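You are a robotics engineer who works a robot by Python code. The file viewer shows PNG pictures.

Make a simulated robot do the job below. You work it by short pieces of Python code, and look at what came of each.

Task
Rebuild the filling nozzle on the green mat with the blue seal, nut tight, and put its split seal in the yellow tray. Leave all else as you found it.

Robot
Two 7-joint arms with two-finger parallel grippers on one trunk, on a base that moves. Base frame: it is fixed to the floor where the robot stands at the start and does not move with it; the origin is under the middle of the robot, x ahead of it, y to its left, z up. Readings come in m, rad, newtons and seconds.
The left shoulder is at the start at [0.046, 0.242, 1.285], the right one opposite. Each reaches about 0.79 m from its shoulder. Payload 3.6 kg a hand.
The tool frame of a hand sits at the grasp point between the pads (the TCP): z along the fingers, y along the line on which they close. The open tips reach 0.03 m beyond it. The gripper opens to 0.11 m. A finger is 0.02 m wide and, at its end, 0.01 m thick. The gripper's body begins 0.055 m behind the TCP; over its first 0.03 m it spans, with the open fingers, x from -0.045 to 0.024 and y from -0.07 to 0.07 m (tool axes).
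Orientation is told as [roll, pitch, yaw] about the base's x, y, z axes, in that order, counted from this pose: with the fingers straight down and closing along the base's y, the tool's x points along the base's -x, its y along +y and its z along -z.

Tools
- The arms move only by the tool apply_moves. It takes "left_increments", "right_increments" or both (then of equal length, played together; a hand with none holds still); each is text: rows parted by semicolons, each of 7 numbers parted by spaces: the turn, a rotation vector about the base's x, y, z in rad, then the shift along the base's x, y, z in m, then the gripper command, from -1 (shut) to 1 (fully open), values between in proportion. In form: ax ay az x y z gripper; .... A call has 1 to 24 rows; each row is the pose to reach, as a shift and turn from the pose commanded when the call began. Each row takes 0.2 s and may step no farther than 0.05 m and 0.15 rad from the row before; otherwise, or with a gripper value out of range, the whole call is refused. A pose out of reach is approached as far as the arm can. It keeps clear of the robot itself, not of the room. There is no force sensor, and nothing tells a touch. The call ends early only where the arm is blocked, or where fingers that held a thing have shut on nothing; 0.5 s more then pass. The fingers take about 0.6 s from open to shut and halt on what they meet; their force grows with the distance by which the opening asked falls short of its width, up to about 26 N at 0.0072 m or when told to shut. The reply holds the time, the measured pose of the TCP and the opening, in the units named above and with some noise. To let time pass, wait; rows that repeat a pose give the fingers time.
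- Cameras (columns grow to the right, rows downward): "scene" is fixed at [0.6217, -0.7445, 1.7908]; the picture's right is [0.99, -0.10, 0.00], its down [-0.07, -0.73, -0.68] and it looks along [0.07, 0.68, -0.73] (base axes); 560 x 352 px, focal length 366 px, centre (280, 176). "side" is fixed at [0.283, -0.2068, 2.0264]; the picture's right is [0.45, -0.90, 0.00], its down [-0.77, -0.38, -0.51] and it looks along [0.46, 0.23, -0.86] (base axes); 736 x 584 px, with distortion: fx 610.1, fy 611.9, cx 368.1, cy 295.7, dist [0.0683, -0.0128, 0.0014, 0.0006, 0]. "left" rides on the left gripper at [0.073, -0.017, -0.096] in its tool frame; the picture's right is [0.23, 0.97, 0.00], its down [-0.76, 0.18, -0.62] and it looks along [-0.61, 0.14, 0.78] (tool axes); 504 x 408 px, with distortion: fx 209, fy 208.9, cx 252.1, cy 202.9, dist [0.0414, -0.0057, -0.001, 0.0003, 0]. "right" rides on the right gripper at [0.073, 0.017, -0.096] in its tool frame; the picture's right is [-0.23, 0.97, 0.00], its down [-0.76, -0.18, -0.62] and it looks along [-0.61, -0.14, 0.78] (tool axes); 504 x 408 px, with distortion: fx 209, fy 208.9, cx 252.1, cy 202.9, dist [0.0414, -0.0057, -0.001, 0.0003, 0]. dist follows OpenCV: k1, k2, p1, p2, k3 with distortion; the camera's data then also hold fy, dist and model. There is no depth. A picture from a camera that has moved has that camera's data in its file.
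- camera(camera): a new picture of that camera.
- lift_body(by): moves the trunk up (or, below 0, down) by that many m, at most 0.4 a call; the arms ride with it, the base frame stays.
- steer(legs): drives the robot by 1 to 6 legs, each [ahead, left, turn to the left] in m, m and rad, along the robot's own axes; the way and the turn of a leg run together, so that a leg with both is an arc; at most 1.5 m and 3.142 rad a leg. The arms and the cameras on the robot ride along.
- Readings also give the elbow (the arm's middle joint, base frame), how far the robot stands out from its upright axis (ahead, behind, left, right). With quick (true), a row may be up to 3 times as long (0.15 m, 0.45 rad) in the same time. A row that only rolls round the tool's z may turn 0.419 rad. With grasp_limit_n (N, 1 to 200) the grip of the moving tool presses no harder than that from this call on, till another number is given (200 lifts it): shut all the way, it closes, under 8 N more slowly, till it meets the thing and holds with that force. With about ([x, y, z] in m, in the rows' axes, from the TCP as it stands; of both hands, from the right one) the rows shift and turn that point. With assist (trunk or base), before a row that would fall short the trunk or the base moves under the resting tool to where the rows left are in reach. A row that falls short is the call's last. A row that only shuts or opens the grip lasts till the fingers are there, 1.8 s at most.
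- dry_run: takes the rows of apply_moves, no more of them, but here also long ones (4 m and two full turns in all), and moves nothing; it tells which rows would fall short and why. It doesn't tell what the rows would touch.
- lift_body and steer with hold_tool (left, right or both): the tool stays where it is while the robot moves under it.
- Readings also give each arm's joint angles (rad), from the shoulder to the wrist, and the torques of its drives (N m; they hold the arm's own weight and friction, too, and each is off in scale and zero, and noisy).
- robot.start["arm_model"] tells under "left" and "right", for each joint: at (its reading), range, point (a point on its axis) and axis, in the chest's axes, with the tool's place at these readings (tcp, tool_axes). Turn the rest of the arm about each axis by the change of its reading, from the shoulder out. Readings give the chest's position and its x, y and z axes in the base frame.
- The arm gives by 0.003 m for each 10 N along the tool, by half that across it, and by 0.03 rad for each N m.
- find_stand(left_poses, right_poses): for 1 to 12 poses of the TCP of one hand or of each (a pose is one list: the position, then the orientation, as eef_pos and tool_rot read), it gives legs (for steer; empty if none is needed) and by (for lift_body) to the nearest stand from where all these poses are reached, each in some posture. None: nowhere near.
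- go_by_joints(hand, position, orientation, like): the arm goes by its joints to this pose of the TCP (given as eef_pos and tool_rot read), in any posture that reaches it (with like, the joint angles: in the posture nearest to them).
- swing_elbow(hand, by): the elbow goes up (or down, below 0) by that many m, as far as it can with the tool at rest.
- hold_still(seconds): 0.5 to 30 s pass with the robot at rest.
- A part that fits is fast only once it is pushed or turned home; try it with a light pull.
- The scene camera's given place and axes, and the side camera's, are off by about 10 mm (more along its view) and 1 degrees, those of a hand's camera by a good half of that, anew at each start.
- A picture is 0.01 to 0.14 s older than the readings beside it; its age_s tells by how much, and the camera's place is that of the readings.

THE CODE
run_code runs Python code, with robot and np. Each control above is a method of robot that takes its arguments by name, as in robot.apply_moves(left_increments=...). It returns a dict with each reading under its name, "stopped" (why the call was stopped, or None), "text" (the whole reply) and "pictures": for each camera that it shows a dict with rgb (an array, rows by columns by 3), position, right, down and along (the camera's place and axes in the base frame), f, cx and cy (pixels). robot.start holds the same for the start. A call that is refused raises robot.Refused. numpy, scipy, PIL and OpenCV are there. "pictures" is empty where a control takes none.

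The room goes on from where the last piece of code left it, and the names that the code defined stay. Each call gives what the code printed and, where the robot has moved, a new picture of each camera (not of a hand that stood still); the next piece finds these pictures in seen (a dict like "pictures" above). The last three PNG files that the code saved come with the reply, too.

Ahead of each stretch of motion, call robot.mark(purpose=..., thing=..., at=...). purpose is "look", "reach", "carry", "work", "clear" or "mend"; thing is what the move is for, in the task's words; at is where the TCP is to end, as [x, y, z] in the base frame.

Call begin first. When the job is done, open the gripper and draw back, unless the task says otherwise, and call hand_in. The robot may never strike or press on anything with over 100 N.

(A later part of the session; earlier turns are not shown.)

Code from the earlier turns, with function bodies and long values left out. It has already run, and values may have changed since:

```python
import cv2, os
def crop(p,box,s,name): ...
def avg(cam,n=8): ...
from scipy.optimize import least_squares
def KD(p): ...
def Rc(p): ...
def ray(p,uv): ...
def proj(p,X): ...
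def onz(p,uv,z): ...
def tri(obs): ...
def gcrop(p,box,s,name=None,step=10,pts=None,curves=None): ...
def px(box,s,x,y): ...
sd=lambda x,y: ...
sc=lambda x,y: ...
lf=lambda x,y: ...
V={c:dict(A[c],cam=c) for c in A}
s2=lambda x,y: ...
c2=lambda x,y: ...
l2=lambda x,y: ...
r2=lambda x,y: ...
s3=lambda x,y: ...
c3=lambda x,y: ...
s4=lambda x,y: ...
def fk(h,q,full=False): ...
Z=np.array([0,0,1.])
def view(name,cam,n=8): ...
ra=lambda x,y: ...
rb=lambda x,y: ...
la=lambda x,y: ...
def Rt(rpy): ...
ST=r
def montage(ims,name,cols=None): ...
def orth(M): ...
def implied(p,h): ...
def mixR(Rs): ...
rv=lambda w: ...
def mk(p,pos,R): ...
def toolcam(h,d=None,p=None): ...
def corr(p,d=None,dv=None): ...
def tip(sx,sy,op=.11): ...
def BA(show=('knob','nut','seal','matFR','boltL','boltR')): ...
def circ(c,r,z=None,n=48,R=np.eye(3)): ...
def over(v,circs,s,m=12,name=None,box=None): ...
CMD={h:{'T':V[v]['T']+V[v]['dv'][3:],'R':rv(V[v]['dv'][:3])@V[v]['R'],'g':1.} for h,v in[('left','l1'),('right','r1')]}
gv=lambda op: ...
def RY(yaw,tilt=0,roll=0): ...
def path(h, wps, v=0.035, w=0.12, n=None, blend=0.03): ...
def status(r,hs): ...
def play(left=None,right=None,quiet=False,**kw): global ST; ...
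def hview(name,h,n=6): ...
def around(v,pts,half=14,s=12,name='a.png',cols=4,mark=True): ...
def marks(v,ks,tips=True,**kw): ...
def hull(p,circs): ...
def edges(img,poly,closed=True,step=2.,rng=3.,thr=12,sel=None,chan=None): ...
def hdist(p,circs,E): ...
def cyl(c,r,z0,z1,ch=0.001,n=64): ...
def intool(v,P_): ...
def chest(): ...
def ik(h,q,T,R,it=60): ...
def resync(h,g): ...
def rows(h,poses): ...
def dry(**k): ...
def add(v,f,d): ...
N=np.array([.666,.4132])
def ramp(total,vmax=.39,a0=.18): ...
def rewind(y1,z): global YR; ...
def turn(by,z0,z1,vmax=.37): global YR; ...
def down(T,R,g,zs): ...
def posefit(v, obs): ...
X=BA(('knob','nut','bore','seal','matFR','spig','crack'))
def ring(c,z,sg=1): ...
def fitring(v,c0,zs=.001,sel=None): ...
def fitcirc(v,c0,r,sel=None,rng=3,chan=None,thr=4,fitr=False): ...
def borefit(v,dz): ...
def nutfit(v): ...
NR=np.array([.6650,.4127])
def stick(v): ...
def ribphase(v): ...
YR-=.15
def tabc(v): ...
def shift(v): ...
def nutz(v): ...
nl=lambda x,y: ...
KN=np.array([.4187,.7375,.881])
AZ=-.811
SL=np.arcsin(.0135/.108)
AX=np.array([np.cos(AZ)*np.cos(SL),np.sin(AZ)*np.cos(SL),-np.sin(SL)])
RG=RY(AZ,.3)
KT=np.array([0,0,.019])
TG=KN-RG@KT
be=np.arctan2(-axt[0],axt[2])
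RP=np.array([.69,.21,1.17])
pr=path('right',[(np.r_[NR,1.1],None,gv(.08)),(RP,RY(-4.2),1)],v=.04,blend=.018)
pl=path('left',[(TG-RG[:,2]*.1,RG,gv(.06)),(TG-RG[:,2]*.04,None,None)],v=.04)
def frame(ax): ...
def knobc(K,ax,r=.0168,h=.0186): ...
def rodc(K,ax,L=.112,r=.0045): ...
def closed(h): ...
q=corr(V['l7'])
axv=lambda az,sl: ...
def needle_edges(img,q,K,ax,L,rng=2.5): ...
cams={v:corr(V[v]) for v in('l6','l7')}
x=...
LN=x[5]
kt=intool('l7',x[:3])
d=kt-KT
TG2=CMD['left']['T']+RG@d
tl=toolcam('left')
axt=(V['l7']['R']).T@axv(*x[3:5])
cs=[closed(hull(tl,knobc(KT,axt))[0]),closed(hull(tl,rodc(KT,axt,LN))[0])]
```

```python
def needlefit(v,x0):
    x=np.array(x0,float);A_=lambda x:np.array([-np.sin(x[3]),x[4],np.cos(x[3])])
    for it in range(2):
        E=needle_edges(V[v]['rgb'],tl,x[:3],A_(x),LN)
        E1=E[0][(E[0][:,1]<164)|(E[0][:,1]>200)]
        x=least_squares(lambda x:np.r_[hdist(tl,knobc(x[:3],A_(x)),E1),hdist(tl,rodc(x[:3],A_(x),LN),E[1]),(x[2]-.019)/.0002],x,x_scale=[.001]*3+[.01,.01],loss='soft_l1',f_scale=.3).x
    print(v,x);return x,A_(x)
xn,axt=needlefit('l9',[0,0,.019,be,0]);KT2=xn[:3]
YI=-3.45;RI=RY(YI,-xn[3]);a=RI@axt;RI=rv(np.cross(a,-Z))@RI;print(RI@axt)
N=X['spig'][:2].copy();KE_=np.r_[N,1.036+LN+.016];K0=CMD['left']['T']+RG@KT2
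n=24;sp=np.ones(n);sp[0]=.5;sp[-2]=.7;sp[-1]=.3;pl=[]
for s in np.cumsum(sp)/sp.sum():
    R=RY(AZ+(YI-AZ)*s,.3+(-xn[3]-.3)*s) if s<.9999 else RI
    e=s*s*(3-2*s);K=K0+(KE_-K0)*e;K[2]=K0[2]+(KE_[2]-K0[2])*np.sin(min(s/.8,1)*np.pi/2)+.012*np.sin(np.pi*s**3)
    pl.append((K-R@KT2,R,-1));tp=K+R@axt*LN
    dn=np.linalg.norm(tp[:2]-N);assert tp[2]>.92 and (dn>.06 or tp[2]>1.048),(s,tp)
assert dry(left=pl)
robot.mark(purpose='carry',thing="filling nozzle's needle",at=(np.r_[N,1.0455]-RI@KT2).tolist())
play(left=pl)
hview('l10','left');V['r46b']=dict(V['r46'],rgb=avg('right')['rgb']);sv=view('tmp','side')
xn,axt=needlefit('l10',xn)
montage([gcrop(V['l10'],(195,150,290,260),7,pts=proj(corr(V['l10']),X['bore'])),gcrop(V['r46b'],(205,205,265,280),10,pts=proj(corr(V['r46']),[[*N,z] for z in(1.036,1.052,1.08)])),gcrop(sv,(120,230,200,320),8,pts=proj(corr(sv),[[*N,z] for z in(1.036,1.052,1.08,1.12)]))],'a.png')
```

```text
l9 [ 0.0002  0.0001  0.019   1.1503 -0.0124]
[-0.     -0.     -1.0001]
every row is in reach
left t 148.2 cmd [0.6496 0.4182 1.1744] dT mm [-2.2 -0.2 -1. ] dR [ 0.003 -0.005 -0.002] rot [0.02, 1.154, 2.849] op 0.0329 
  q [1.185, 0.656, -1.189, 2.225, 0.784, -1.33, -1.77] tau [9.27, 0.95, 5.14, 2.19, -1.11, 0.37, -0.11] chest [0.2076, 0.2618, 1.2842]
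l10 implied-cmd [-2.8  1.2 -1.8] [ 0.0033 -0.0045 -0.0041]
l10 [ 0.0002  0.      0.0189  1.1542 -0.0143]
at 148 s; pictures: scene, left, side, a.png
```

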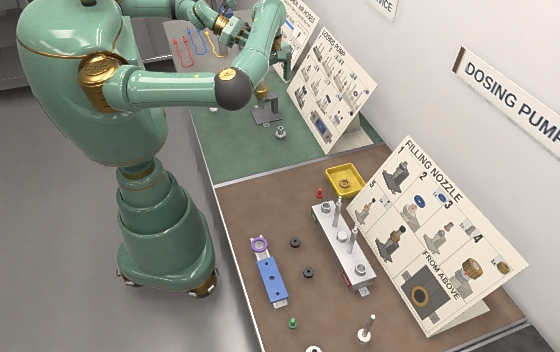

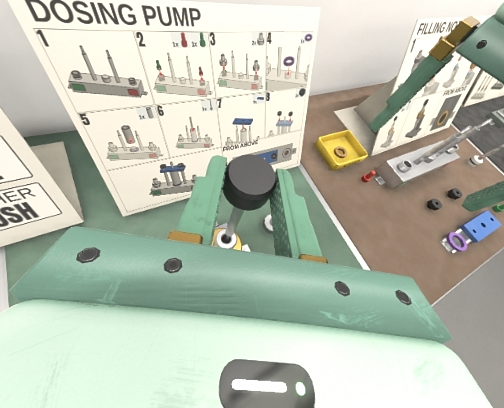

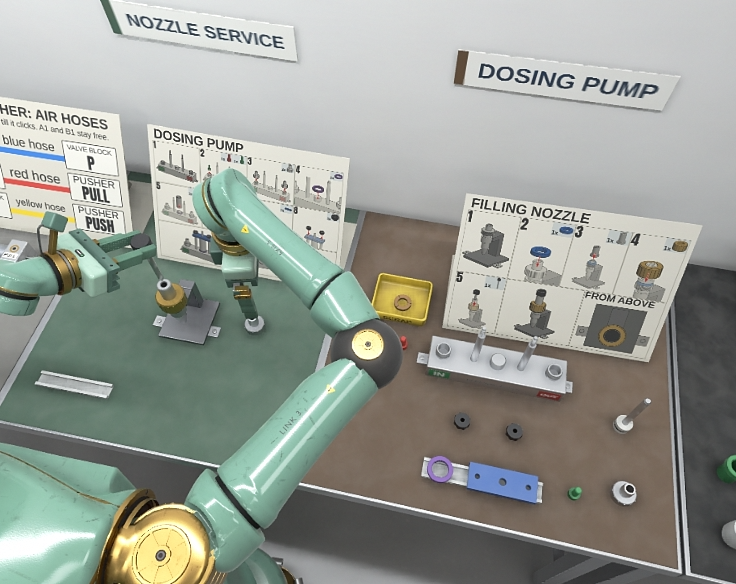

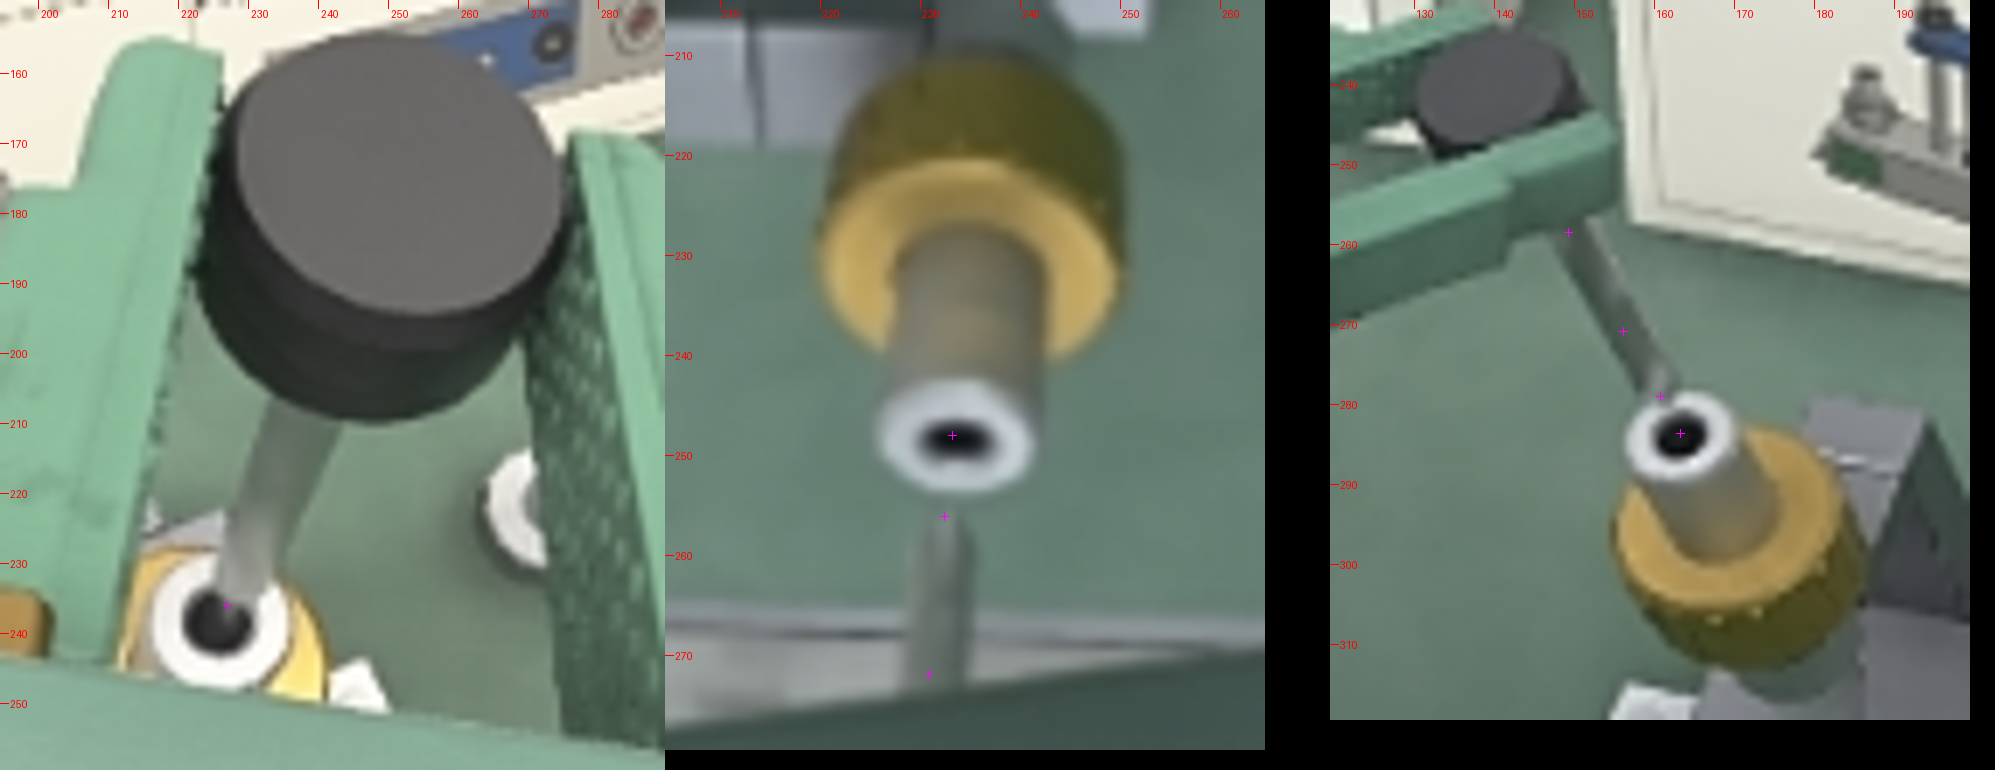

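```python
V['r46b']=dict(V['r46'],rgb=avg('right',12)['rgb']);V['sv']=dict(avg('side',12),cam='side')
cams={v:corr(V[v]) for v in('l10','r46b','sv')};B=np.r_[N,1.0358]
ims=[]
for v,q in cams.items():
    g=V[v]['rgb'].astype(float).mean(2);u0=proj(q,B)[0]
    E=edges(V[v]['rgb'],hull(q,[circ(B,.0065)])[0],rng=1.5,step=.7,thr=10)
    sh=least_squares(lambda s:hdist(q,[circ(B,s[2]/1000)],E-s[:2]),[0,0,6.5]).x;print(v,sh)
    q['cx']=q['cx']+sh[0];q['cy']=q['cy']+sh[1]
def ln(x): K=x[:3];a=np.array([x[3],x[4],-1.]);return K,a/np.linalg.norm(a)
Kp=V['l10']['T']+V['l10']['R']@xn[:3];ap=V['l10']['R']@axt;x=np.r_[Kp,ap[:2]];print('from pose',Kp-B,ap,Kp+ap*LN-B)
for it in range(2):
    Es={}
    for v,q in cams.items():
        K,a=ln(x);kc=knobc(K,a);rc=rodc(K,a,LN)
        sel={'l10':lambda c:213<c[1]<234,'r46b':lambda c:257<c[1]<272,'sv':lambda c:260<c[1]<277.5}[v]
        E2=edges(V[v]['rgb'],hull(q,rc)[0],rng=1.6,step=.7,thr=3,sel=sel)
        sel={'l10':lambda c:c[1]<164 or c[1]>200,'r46b':lambda c:False,'sv':lambda c:c[1]<241 and c[0]>138}[v]
        E1=edges(V[v]['rgb'],hull(q,kc)[0],rng=2,step=1.5,thr=6,sel=sel).reshape(-1,2);Es[v]=(E1,E2)
    x=least_squares(lambda x:np.concatenate([np.r_[hdist(q,knobc(*ln(x)),Es[v][0]),hdist(q,rodc(*ln(x),LN),Es[v][1])] for v,q in cams.items()]),x,x_scale=[.001]*3+[.01,.01],loss='soft_l1',f_scale=.3).x
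K,a=ln(x);print('fit',K-B,a,K+a*LN-B)
montage([gcrop(V[v],b,s,pts=np.vstack(Es[v]),curves=[closed(hull(cams[v],rodc(K,a,LN))[0])]) for v,b,s in[('l10',(205,195,255,255),12),('r46b',(215,235,255,280),15),('sv',(125,228,180,295),11)]],'a.png')
```

```text
l10 [-0.8003  0.7929  6.4671]
r46b [0.3775 0.6173 5.332 ]
sv [-0.0256  0.3495  6.2332]
from pose [-0.0025  0.0006  0.1297] [ 0.0016  0.0061 -1.0001] [-0.0024  0.0013  0.0148]
fit [-0.002  -0.0001  0.1297] [ 0.0194 -0.0057 -0.9998] [ 0.0002 -0.0007  0.0149]
at 148 s; pictures: a.png
```

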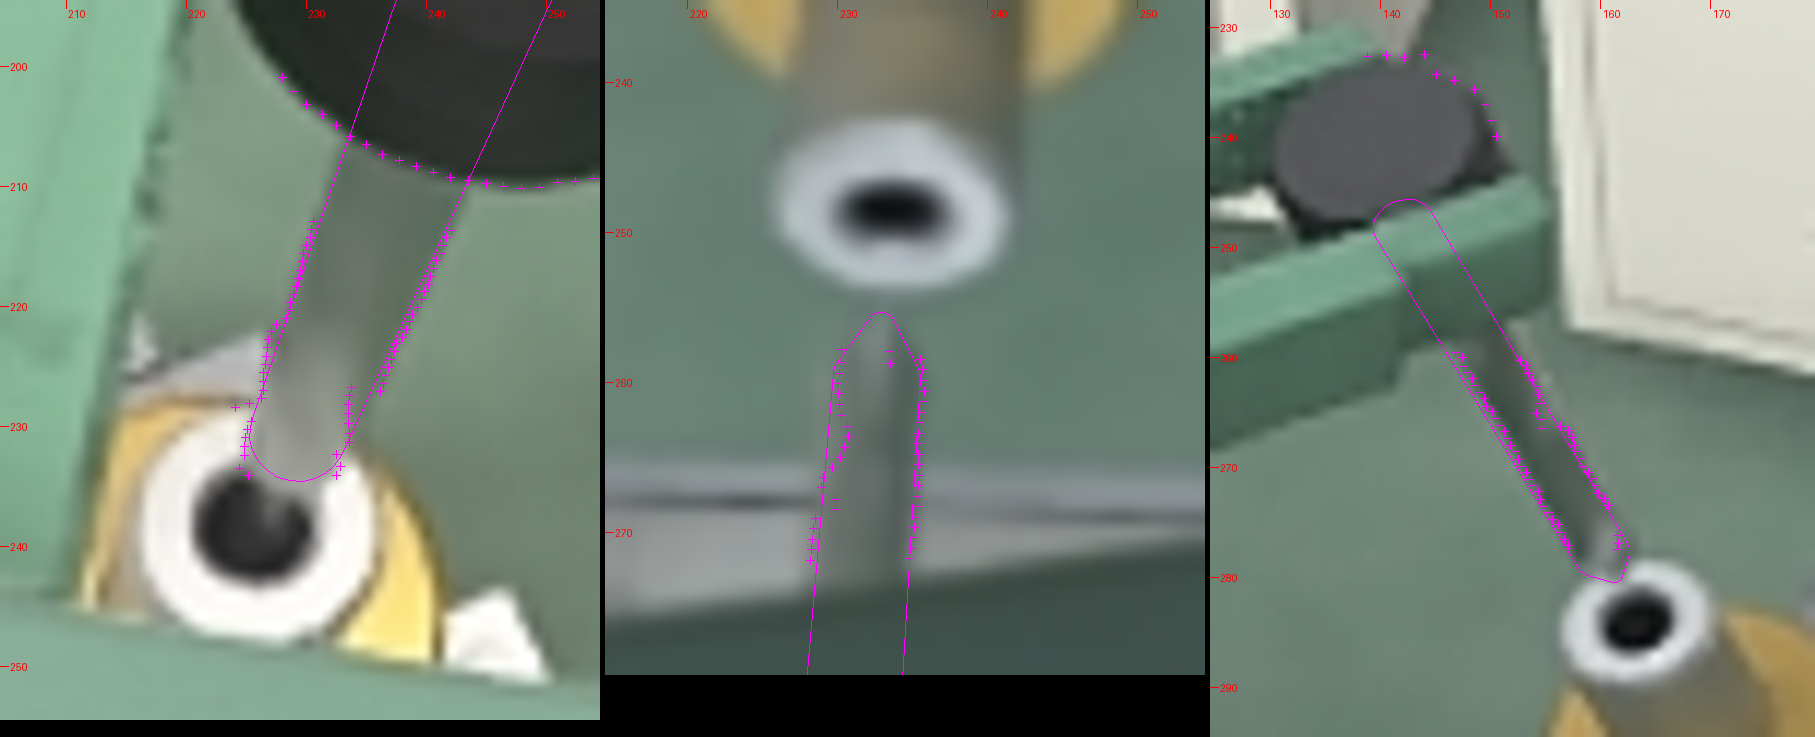

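```python
a0=V['r46']['rgb'].astype(np.float32);b0=V['r46b']['rgb'].astype(np.float32)
Wm=np.array([[1,0,200],[0,1,160]],np.float32);cc,Wm=cv2.findTransformECC(a0[160:245,200:262].mean(2),b0.mean(2),Wm,cv2.MOTION_TRANSLATION,(3,100,1e-6),None,1);sh=Wm[:,2]-[200,160];print(sh)
a1=cv2.warpAffine(a0,np.float32([[1,0,sh[0]],[0,1,sh[1]]]),(504,408),flags=cv2.INTER_CUBIC);a1*=b0[235:260,245:270].mean((0,1))/a1[235:260,245:270].mean((0,1))
D={'rgb':np.clip(128+4*(b0-a1),0,255).astype(np.uint8)}
def boost(p,box):
    g=p['rgb'].astype(float);m=np.median(g[box[1]:box[3],box[0]:box[2]].reshape(-1,3),0);return {'rgb':np.clip(128+4*(g-m),0,255).astype(np.uint8)}
montage([gcrop(V['r46'],(215,235,255,280),12),gcrop(V['r46b'],(215,235,255,280),12),gcrop(D,(215,235,255,280),12,curves=[closed(hull(cams['r46b'],rodc(K,a,LN))[0])]),gcrop(V['l10'],(210,210,250,255),12),gcrop(boost(V['l9'],(210,210,250,245)),(210,210,250,255),12),gcrop(boost(V['l6x'],(232,70,255,100)),(232,58,272,103),12)],'a.png',3)
```

```text
[-0.1958  0.6805]
at 148 s; pictures: a.png
```

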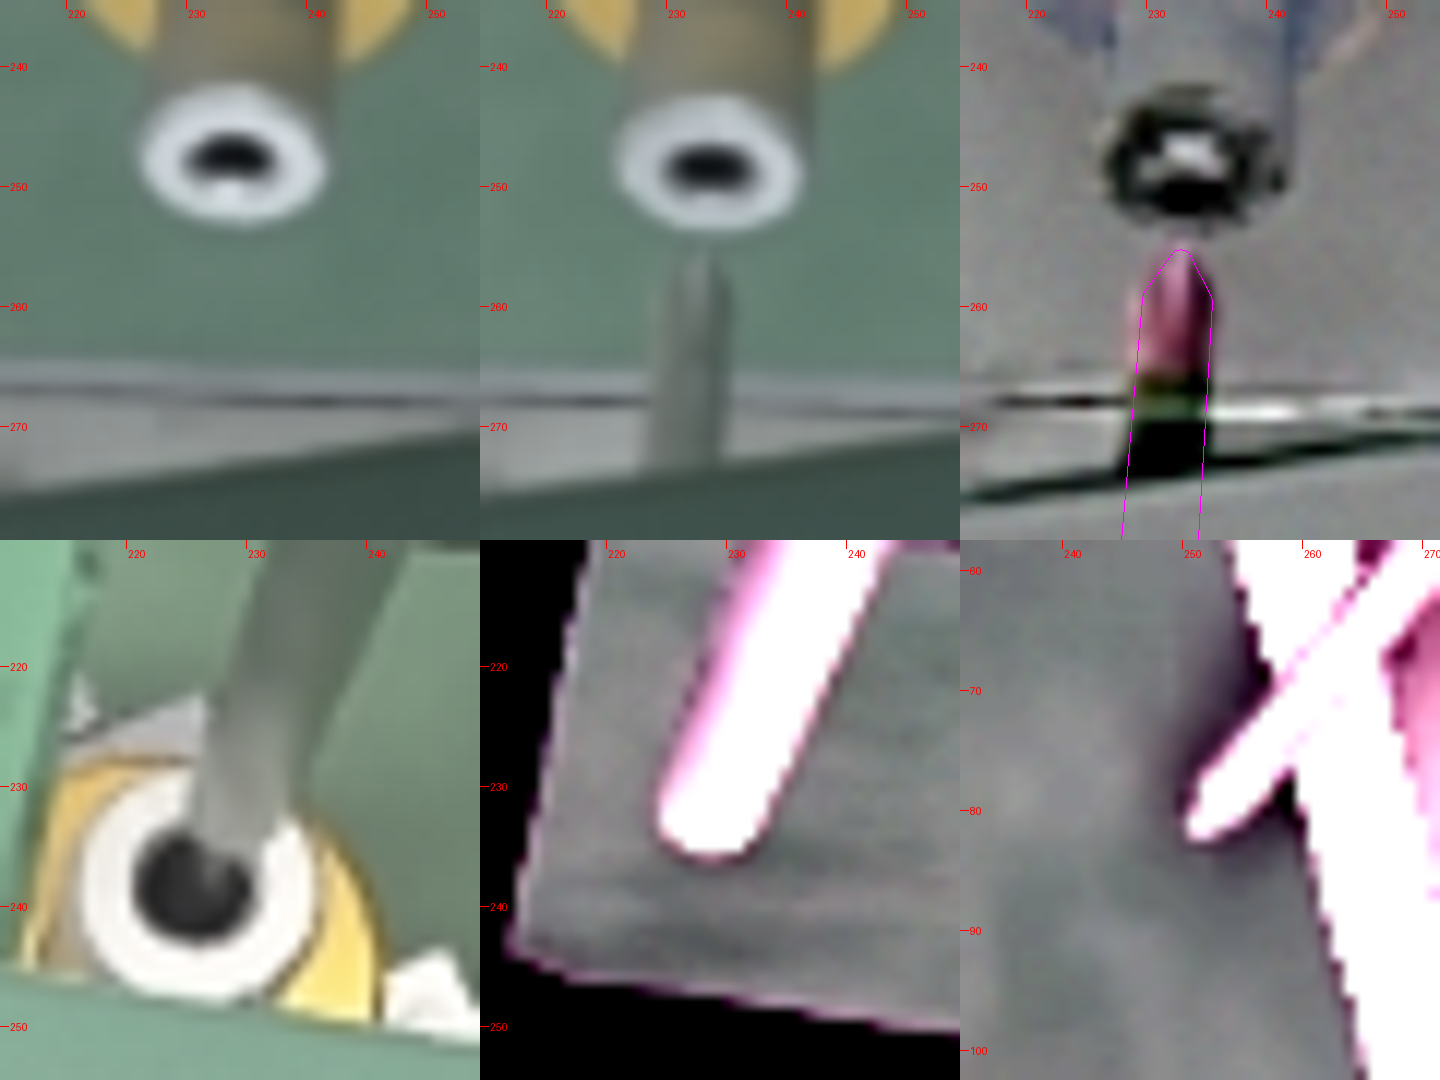

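```python
RI2=rv(np.cross([.016,-.003,-1],-Z))@RI
Kc=KE_+np.array([.0016,.0001,0])
robot.mark(purpose='work',thing="filling nozzle's needle",at=(np.r_[Kc[:2],1.0455]-RI2@KT2).tolist())
ins=lambda ds:[(Kc-Z*d-RI2@KT2,RI2,-1) for d in ds]
assert dry(left=ins([.005,.06,.125]))
play(left=ins([.005,.011,.017,.023,.030,.038,.046]))
hview('l11','left');V['r46c']=dict(V['r46'],rgb=avg('right')['rgb']);sv=view('tmp','side')
montage([gcrop(V['l11'],(195,150,290,260),7),gcrop(V['r46c'],(205,205,265,280),10),gcrop(sv,(120,230,200,320),8)],'a.png')
```

```text
every row is in reach
left t 150.5 cmd [0.6513 0.4183 1.1287] dT mm [-1.3  0.4  1.6] dR [ 0.002 -0.001 -0.004] rot [0.03, 1.134, 2.857] op 0.0329 
  q [1.1, 0.661, -1.232, 2.185, 0.658, -1.243, -1.787] tau [9.22, 0.79, 5.23, 3.19, -1.12, 0.28, -0.13] chest [0.2075, 0.2619, 1.2842]
l11 implied-cmd [-2.1  1.  -0. ] [ 0.0022  0.0005 -0.0051]
at 151 s; pictures: scene, left, side, a.png
```

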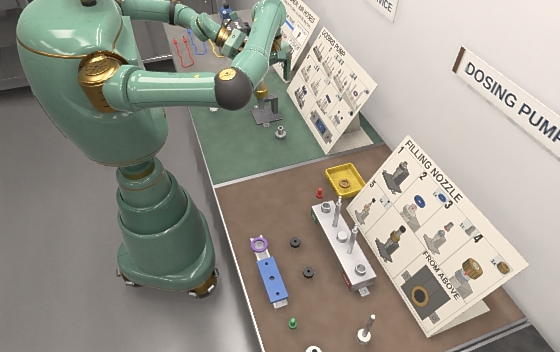

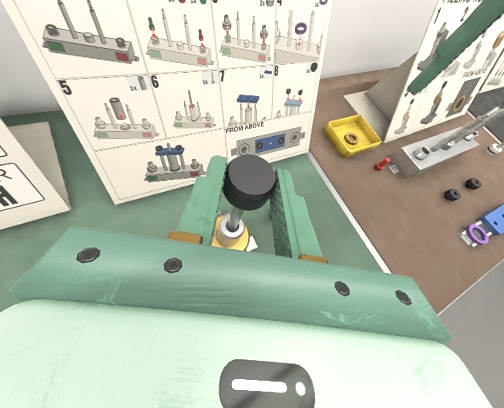

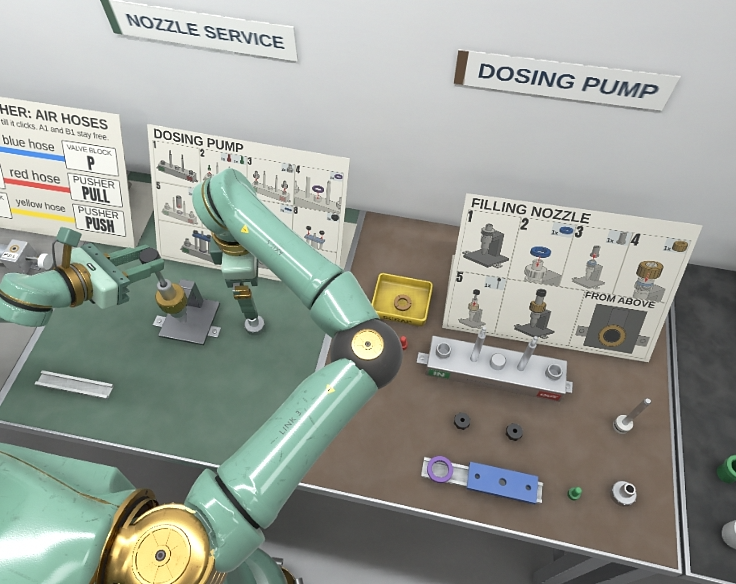

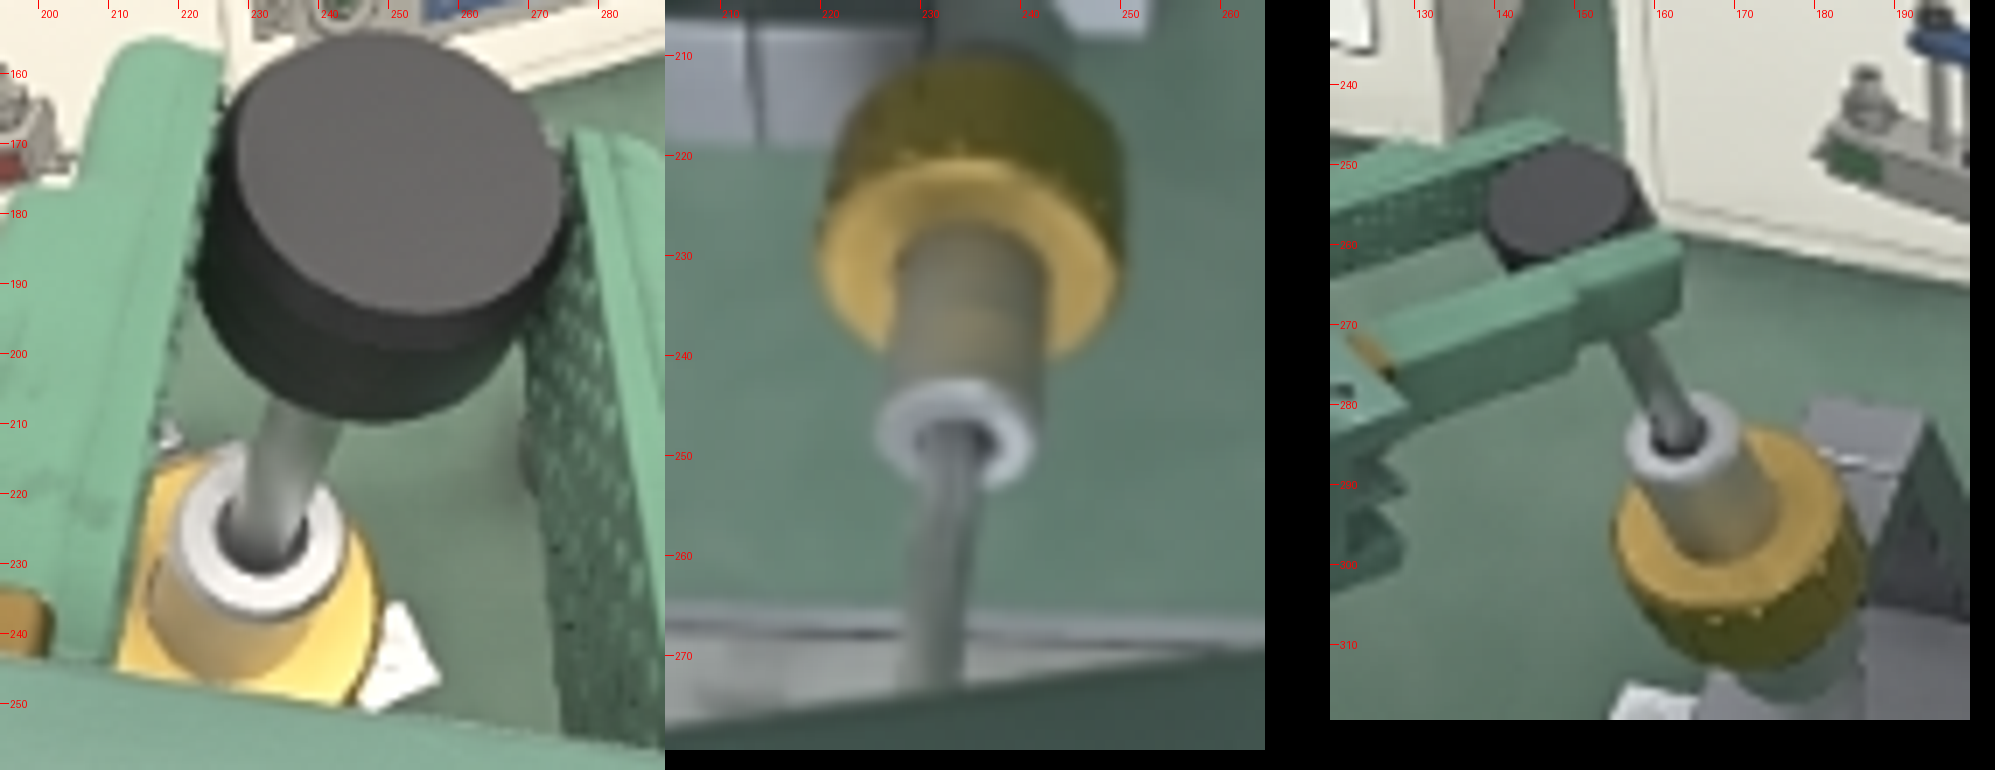

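```python
play(left=ins([.052,.061,.071,.082,.093,.104,.113,.119,.122,.124]))
hview('l12','left');V['r46d']=dict(V['r46'],rgb=avg('right')['rgb']);sv=view('tmp','side')
print(V['l12']['T']+V['l12']['R']@KT2)
kc=cyl(N,.0168,1.0361,1.0547)
montage([gcrop(V['l12'],(195,140,300,260),6),gcrop(V['r46d'],(205,205,265,280),9),gcrop(sv,(135,255,195,320),11),gcrop(V['side'],(135,255,195,320),11)],'a.png',2)
```

```text
left t 152.8 cmd [0.6513 0.4183 1.0507] dT mm [-2.6  1.   2.6] dR [ 0.002 -0.008 -0.002] rot [0.023, 1.141, 2.852] op 0.0329 
  q [0.941, 0.653, -1.297, 2.084, 0.379, -1.07, -1.792] tau [6.62, 0.95, 3.31, 2.8, 0.34, 0.58, 0.15] chest [0.2064, 0.2611, 1.2851]
l12 implied-cmd [-1.1  1.1  2.8] [ 0.0014 -0.0078 -0.0022]
[0.6659 0.4139 1.0457]
at 153 s; pictures: scene, left, side, a.png
```

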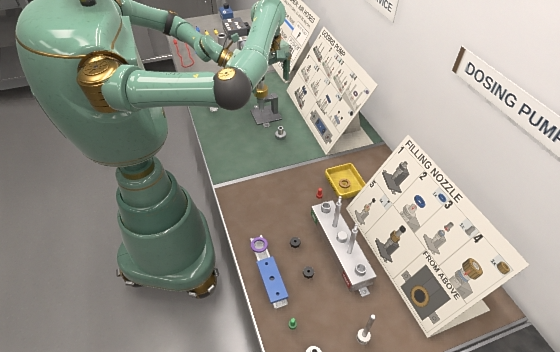

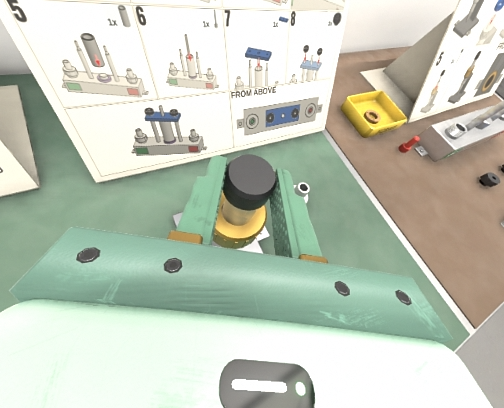

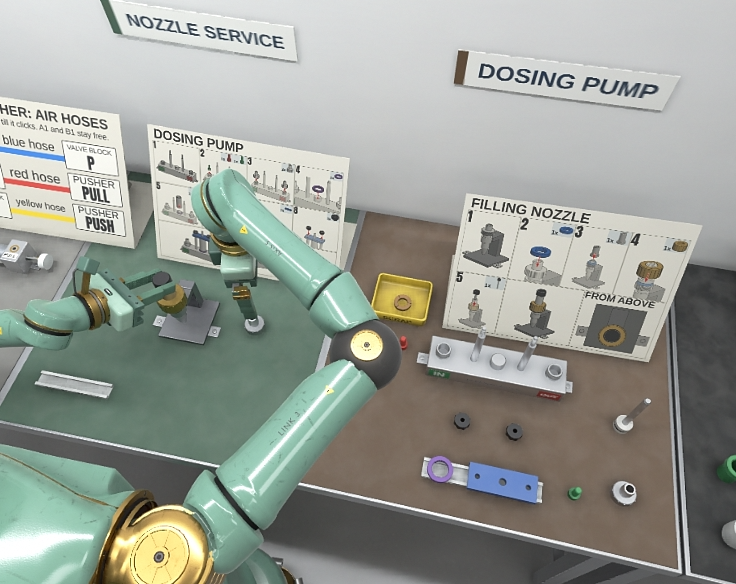

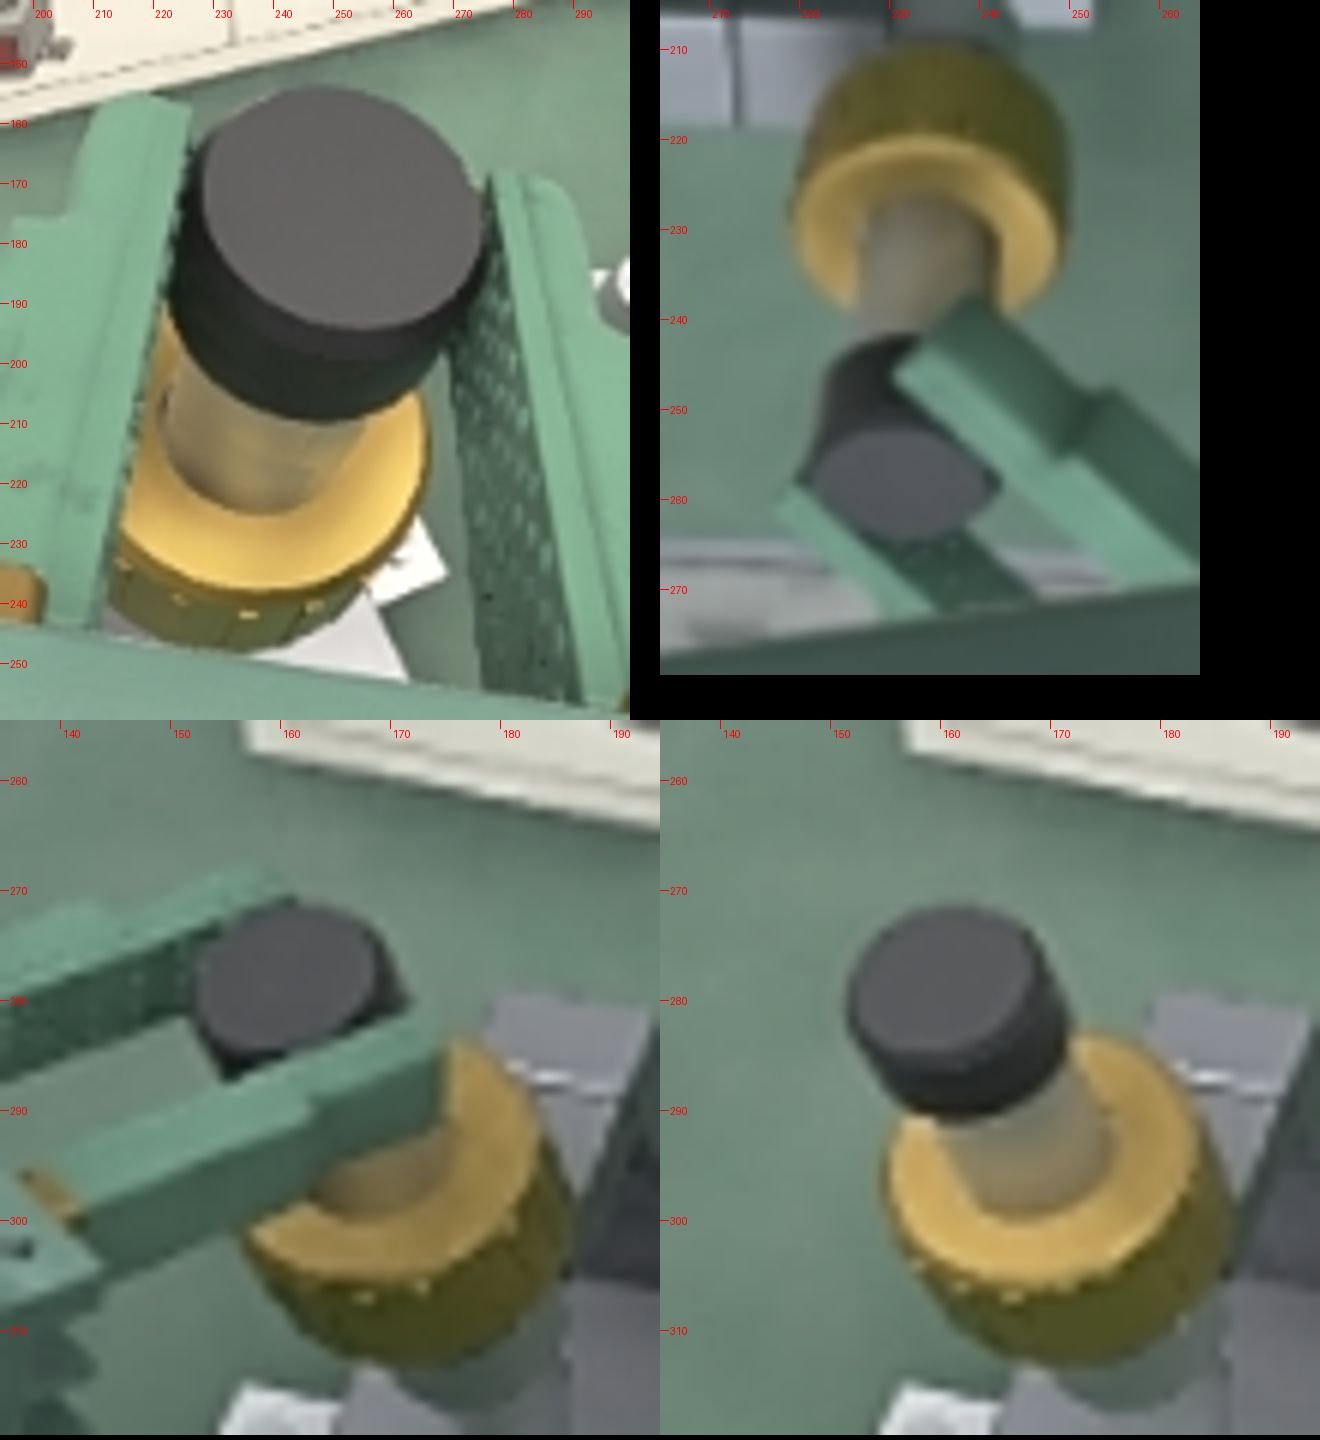

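```python
T0=CMD['left']['T']+Z*.002;T1=T0-RI2[:,2]*.04+Z*.015;T2=T1+np.array([-.03,.12,.09])
robot.mark(purpose='clear',thing="filling nozzle's needle",at=T2.tolist())
play(left=[(T0,RI2,gv(.058))],quiet=True)
pl=path('left',[(T1,None,gv(.07)),(T2,None,1)],v=.03,blend=.015)
assert dry(left=pl);play(left=pl)
sv=dict(avg('side',12),cam='side');sc_=dict(avg('scene',8),cam='scene');rr=avg('right')
def diff(a,b):
    a=a['rgb'].astype(float);b=b['rgb'].astype(float);a=a*np.median((b+1)/(a+1),(0,1));return {'rgb':np.clip(128+3*(b-a),0,255).astype(np.uint8)}
D=diff(V['side'],sv)
montage([gcrop(V['side'],(135,255,195,320),9),gcrop(sv,(135,255,195,320),9),gcrop(D,(135,255,195,320),9),gcrop(V['scene'],(240,65,280,108),13.5),gcrop(sc_,(240,65,280,108),13.5),gcrop(rr,(205,205,265,270),9)],'a.png',3)
gcrop(D,(0,100,736,584),1.8,'b.png',step=50)
```

```text
every row is in reach
left t 156.2 cmd [0.5868 0.5495 1.1746] dT mm [-0.4  0.3 -0.5] dR [ 0.002  0.    -0.003] rot [0.029, 1.133, 2.857] op 0.1079 
  q [1.175, 1.222, -1.168, 2.388, 0.88, -0.887, -2.004] tau [6.06, 3.14, 4.78, 0.83, -0.89, 0.56, -0.11] chest [0.207, 0.2616, 1.2856]
at 156 s; pictures: scene, left, side, a.png, b.png
```

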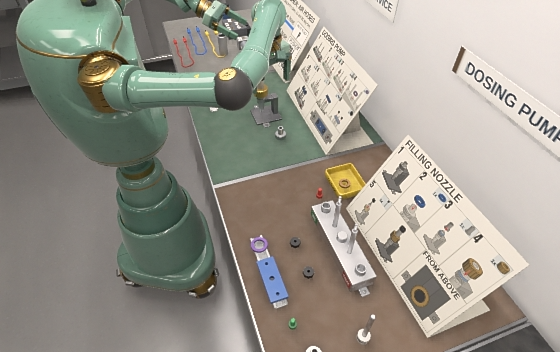

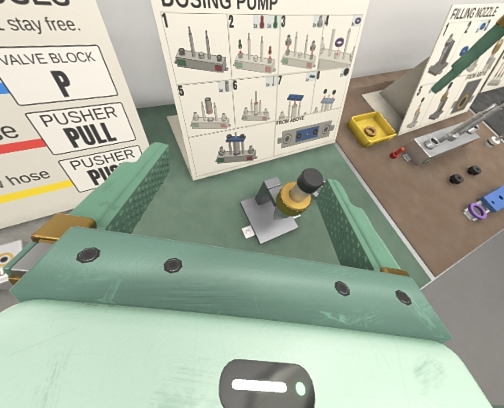

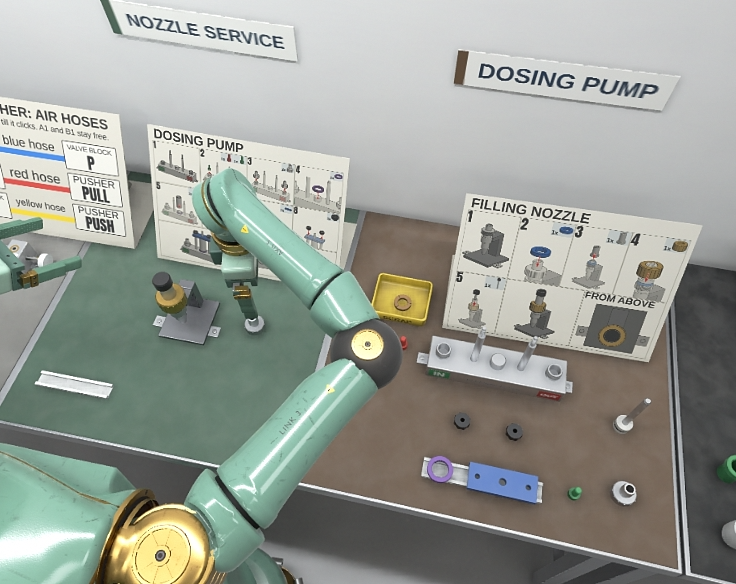

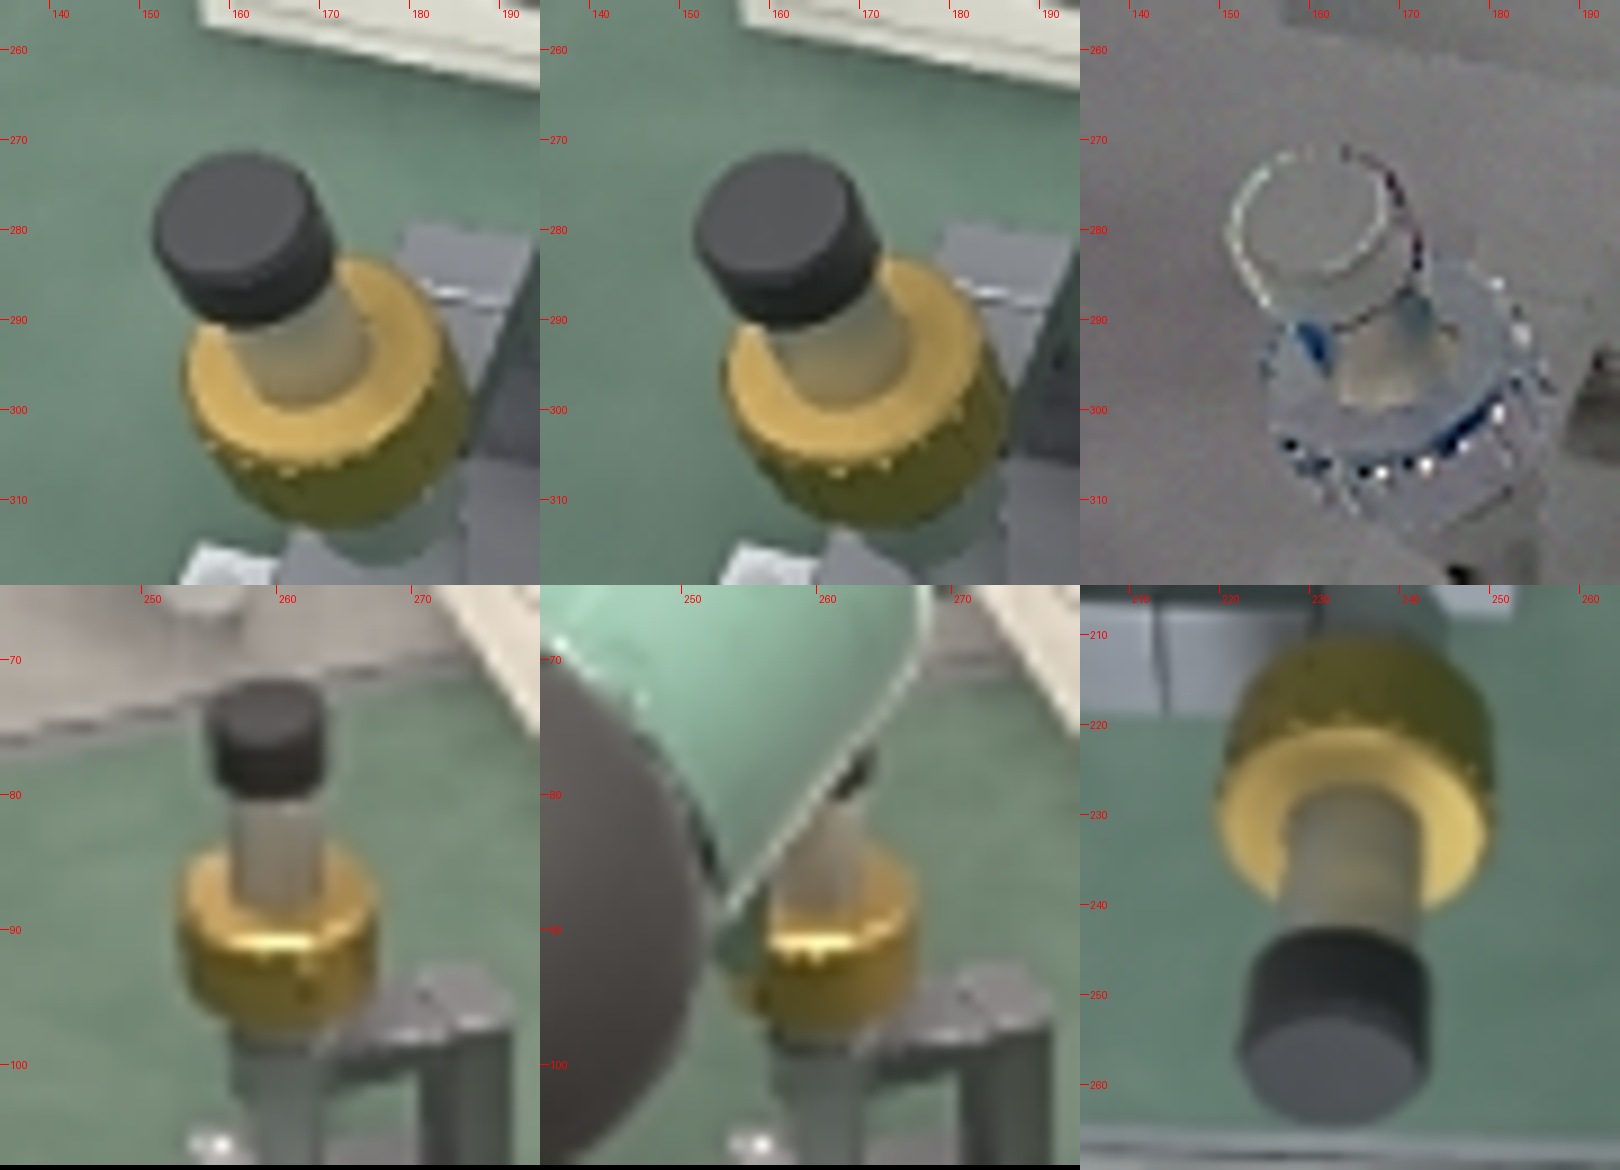

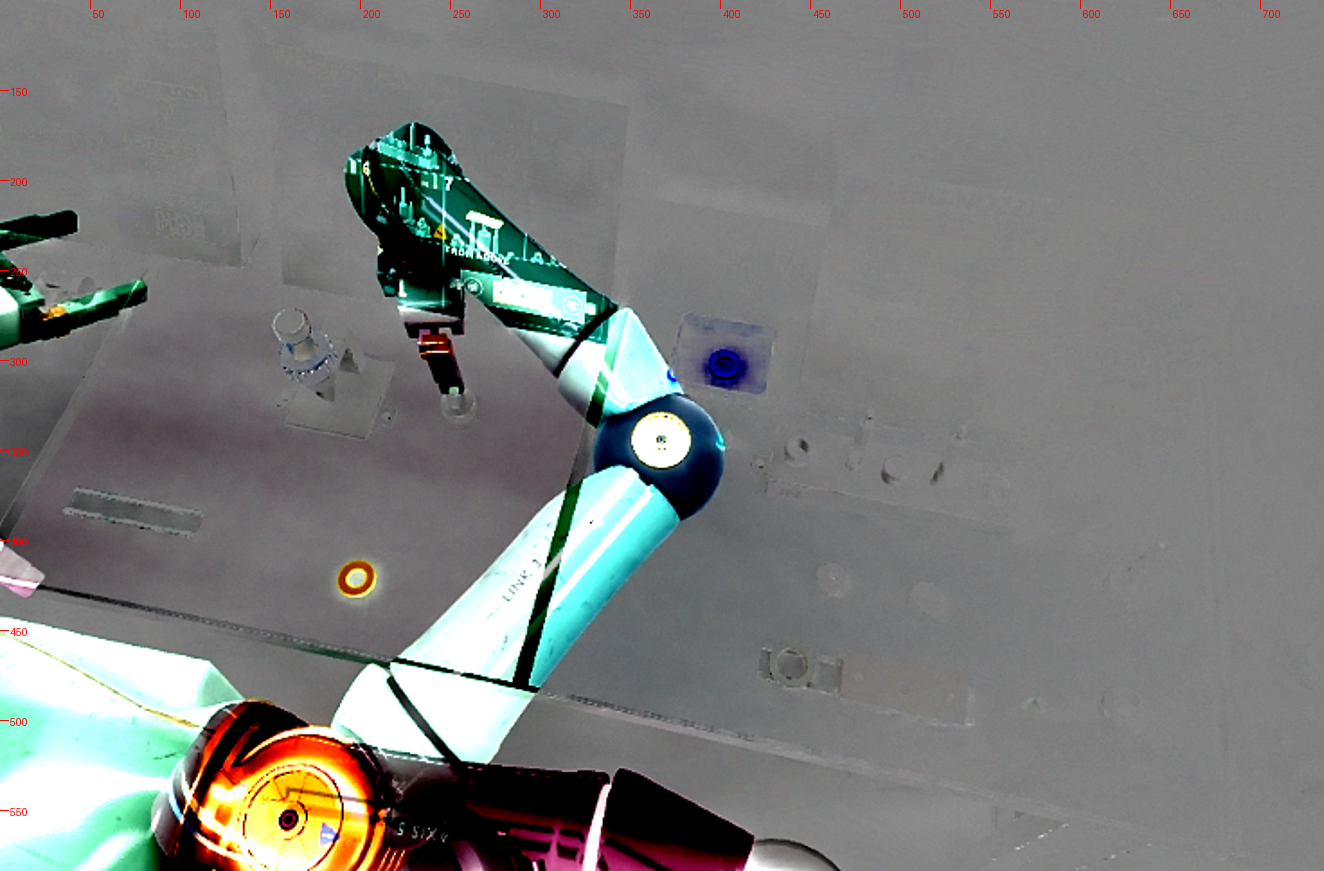

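Request:
hand_in()

```text
Handed in.
```

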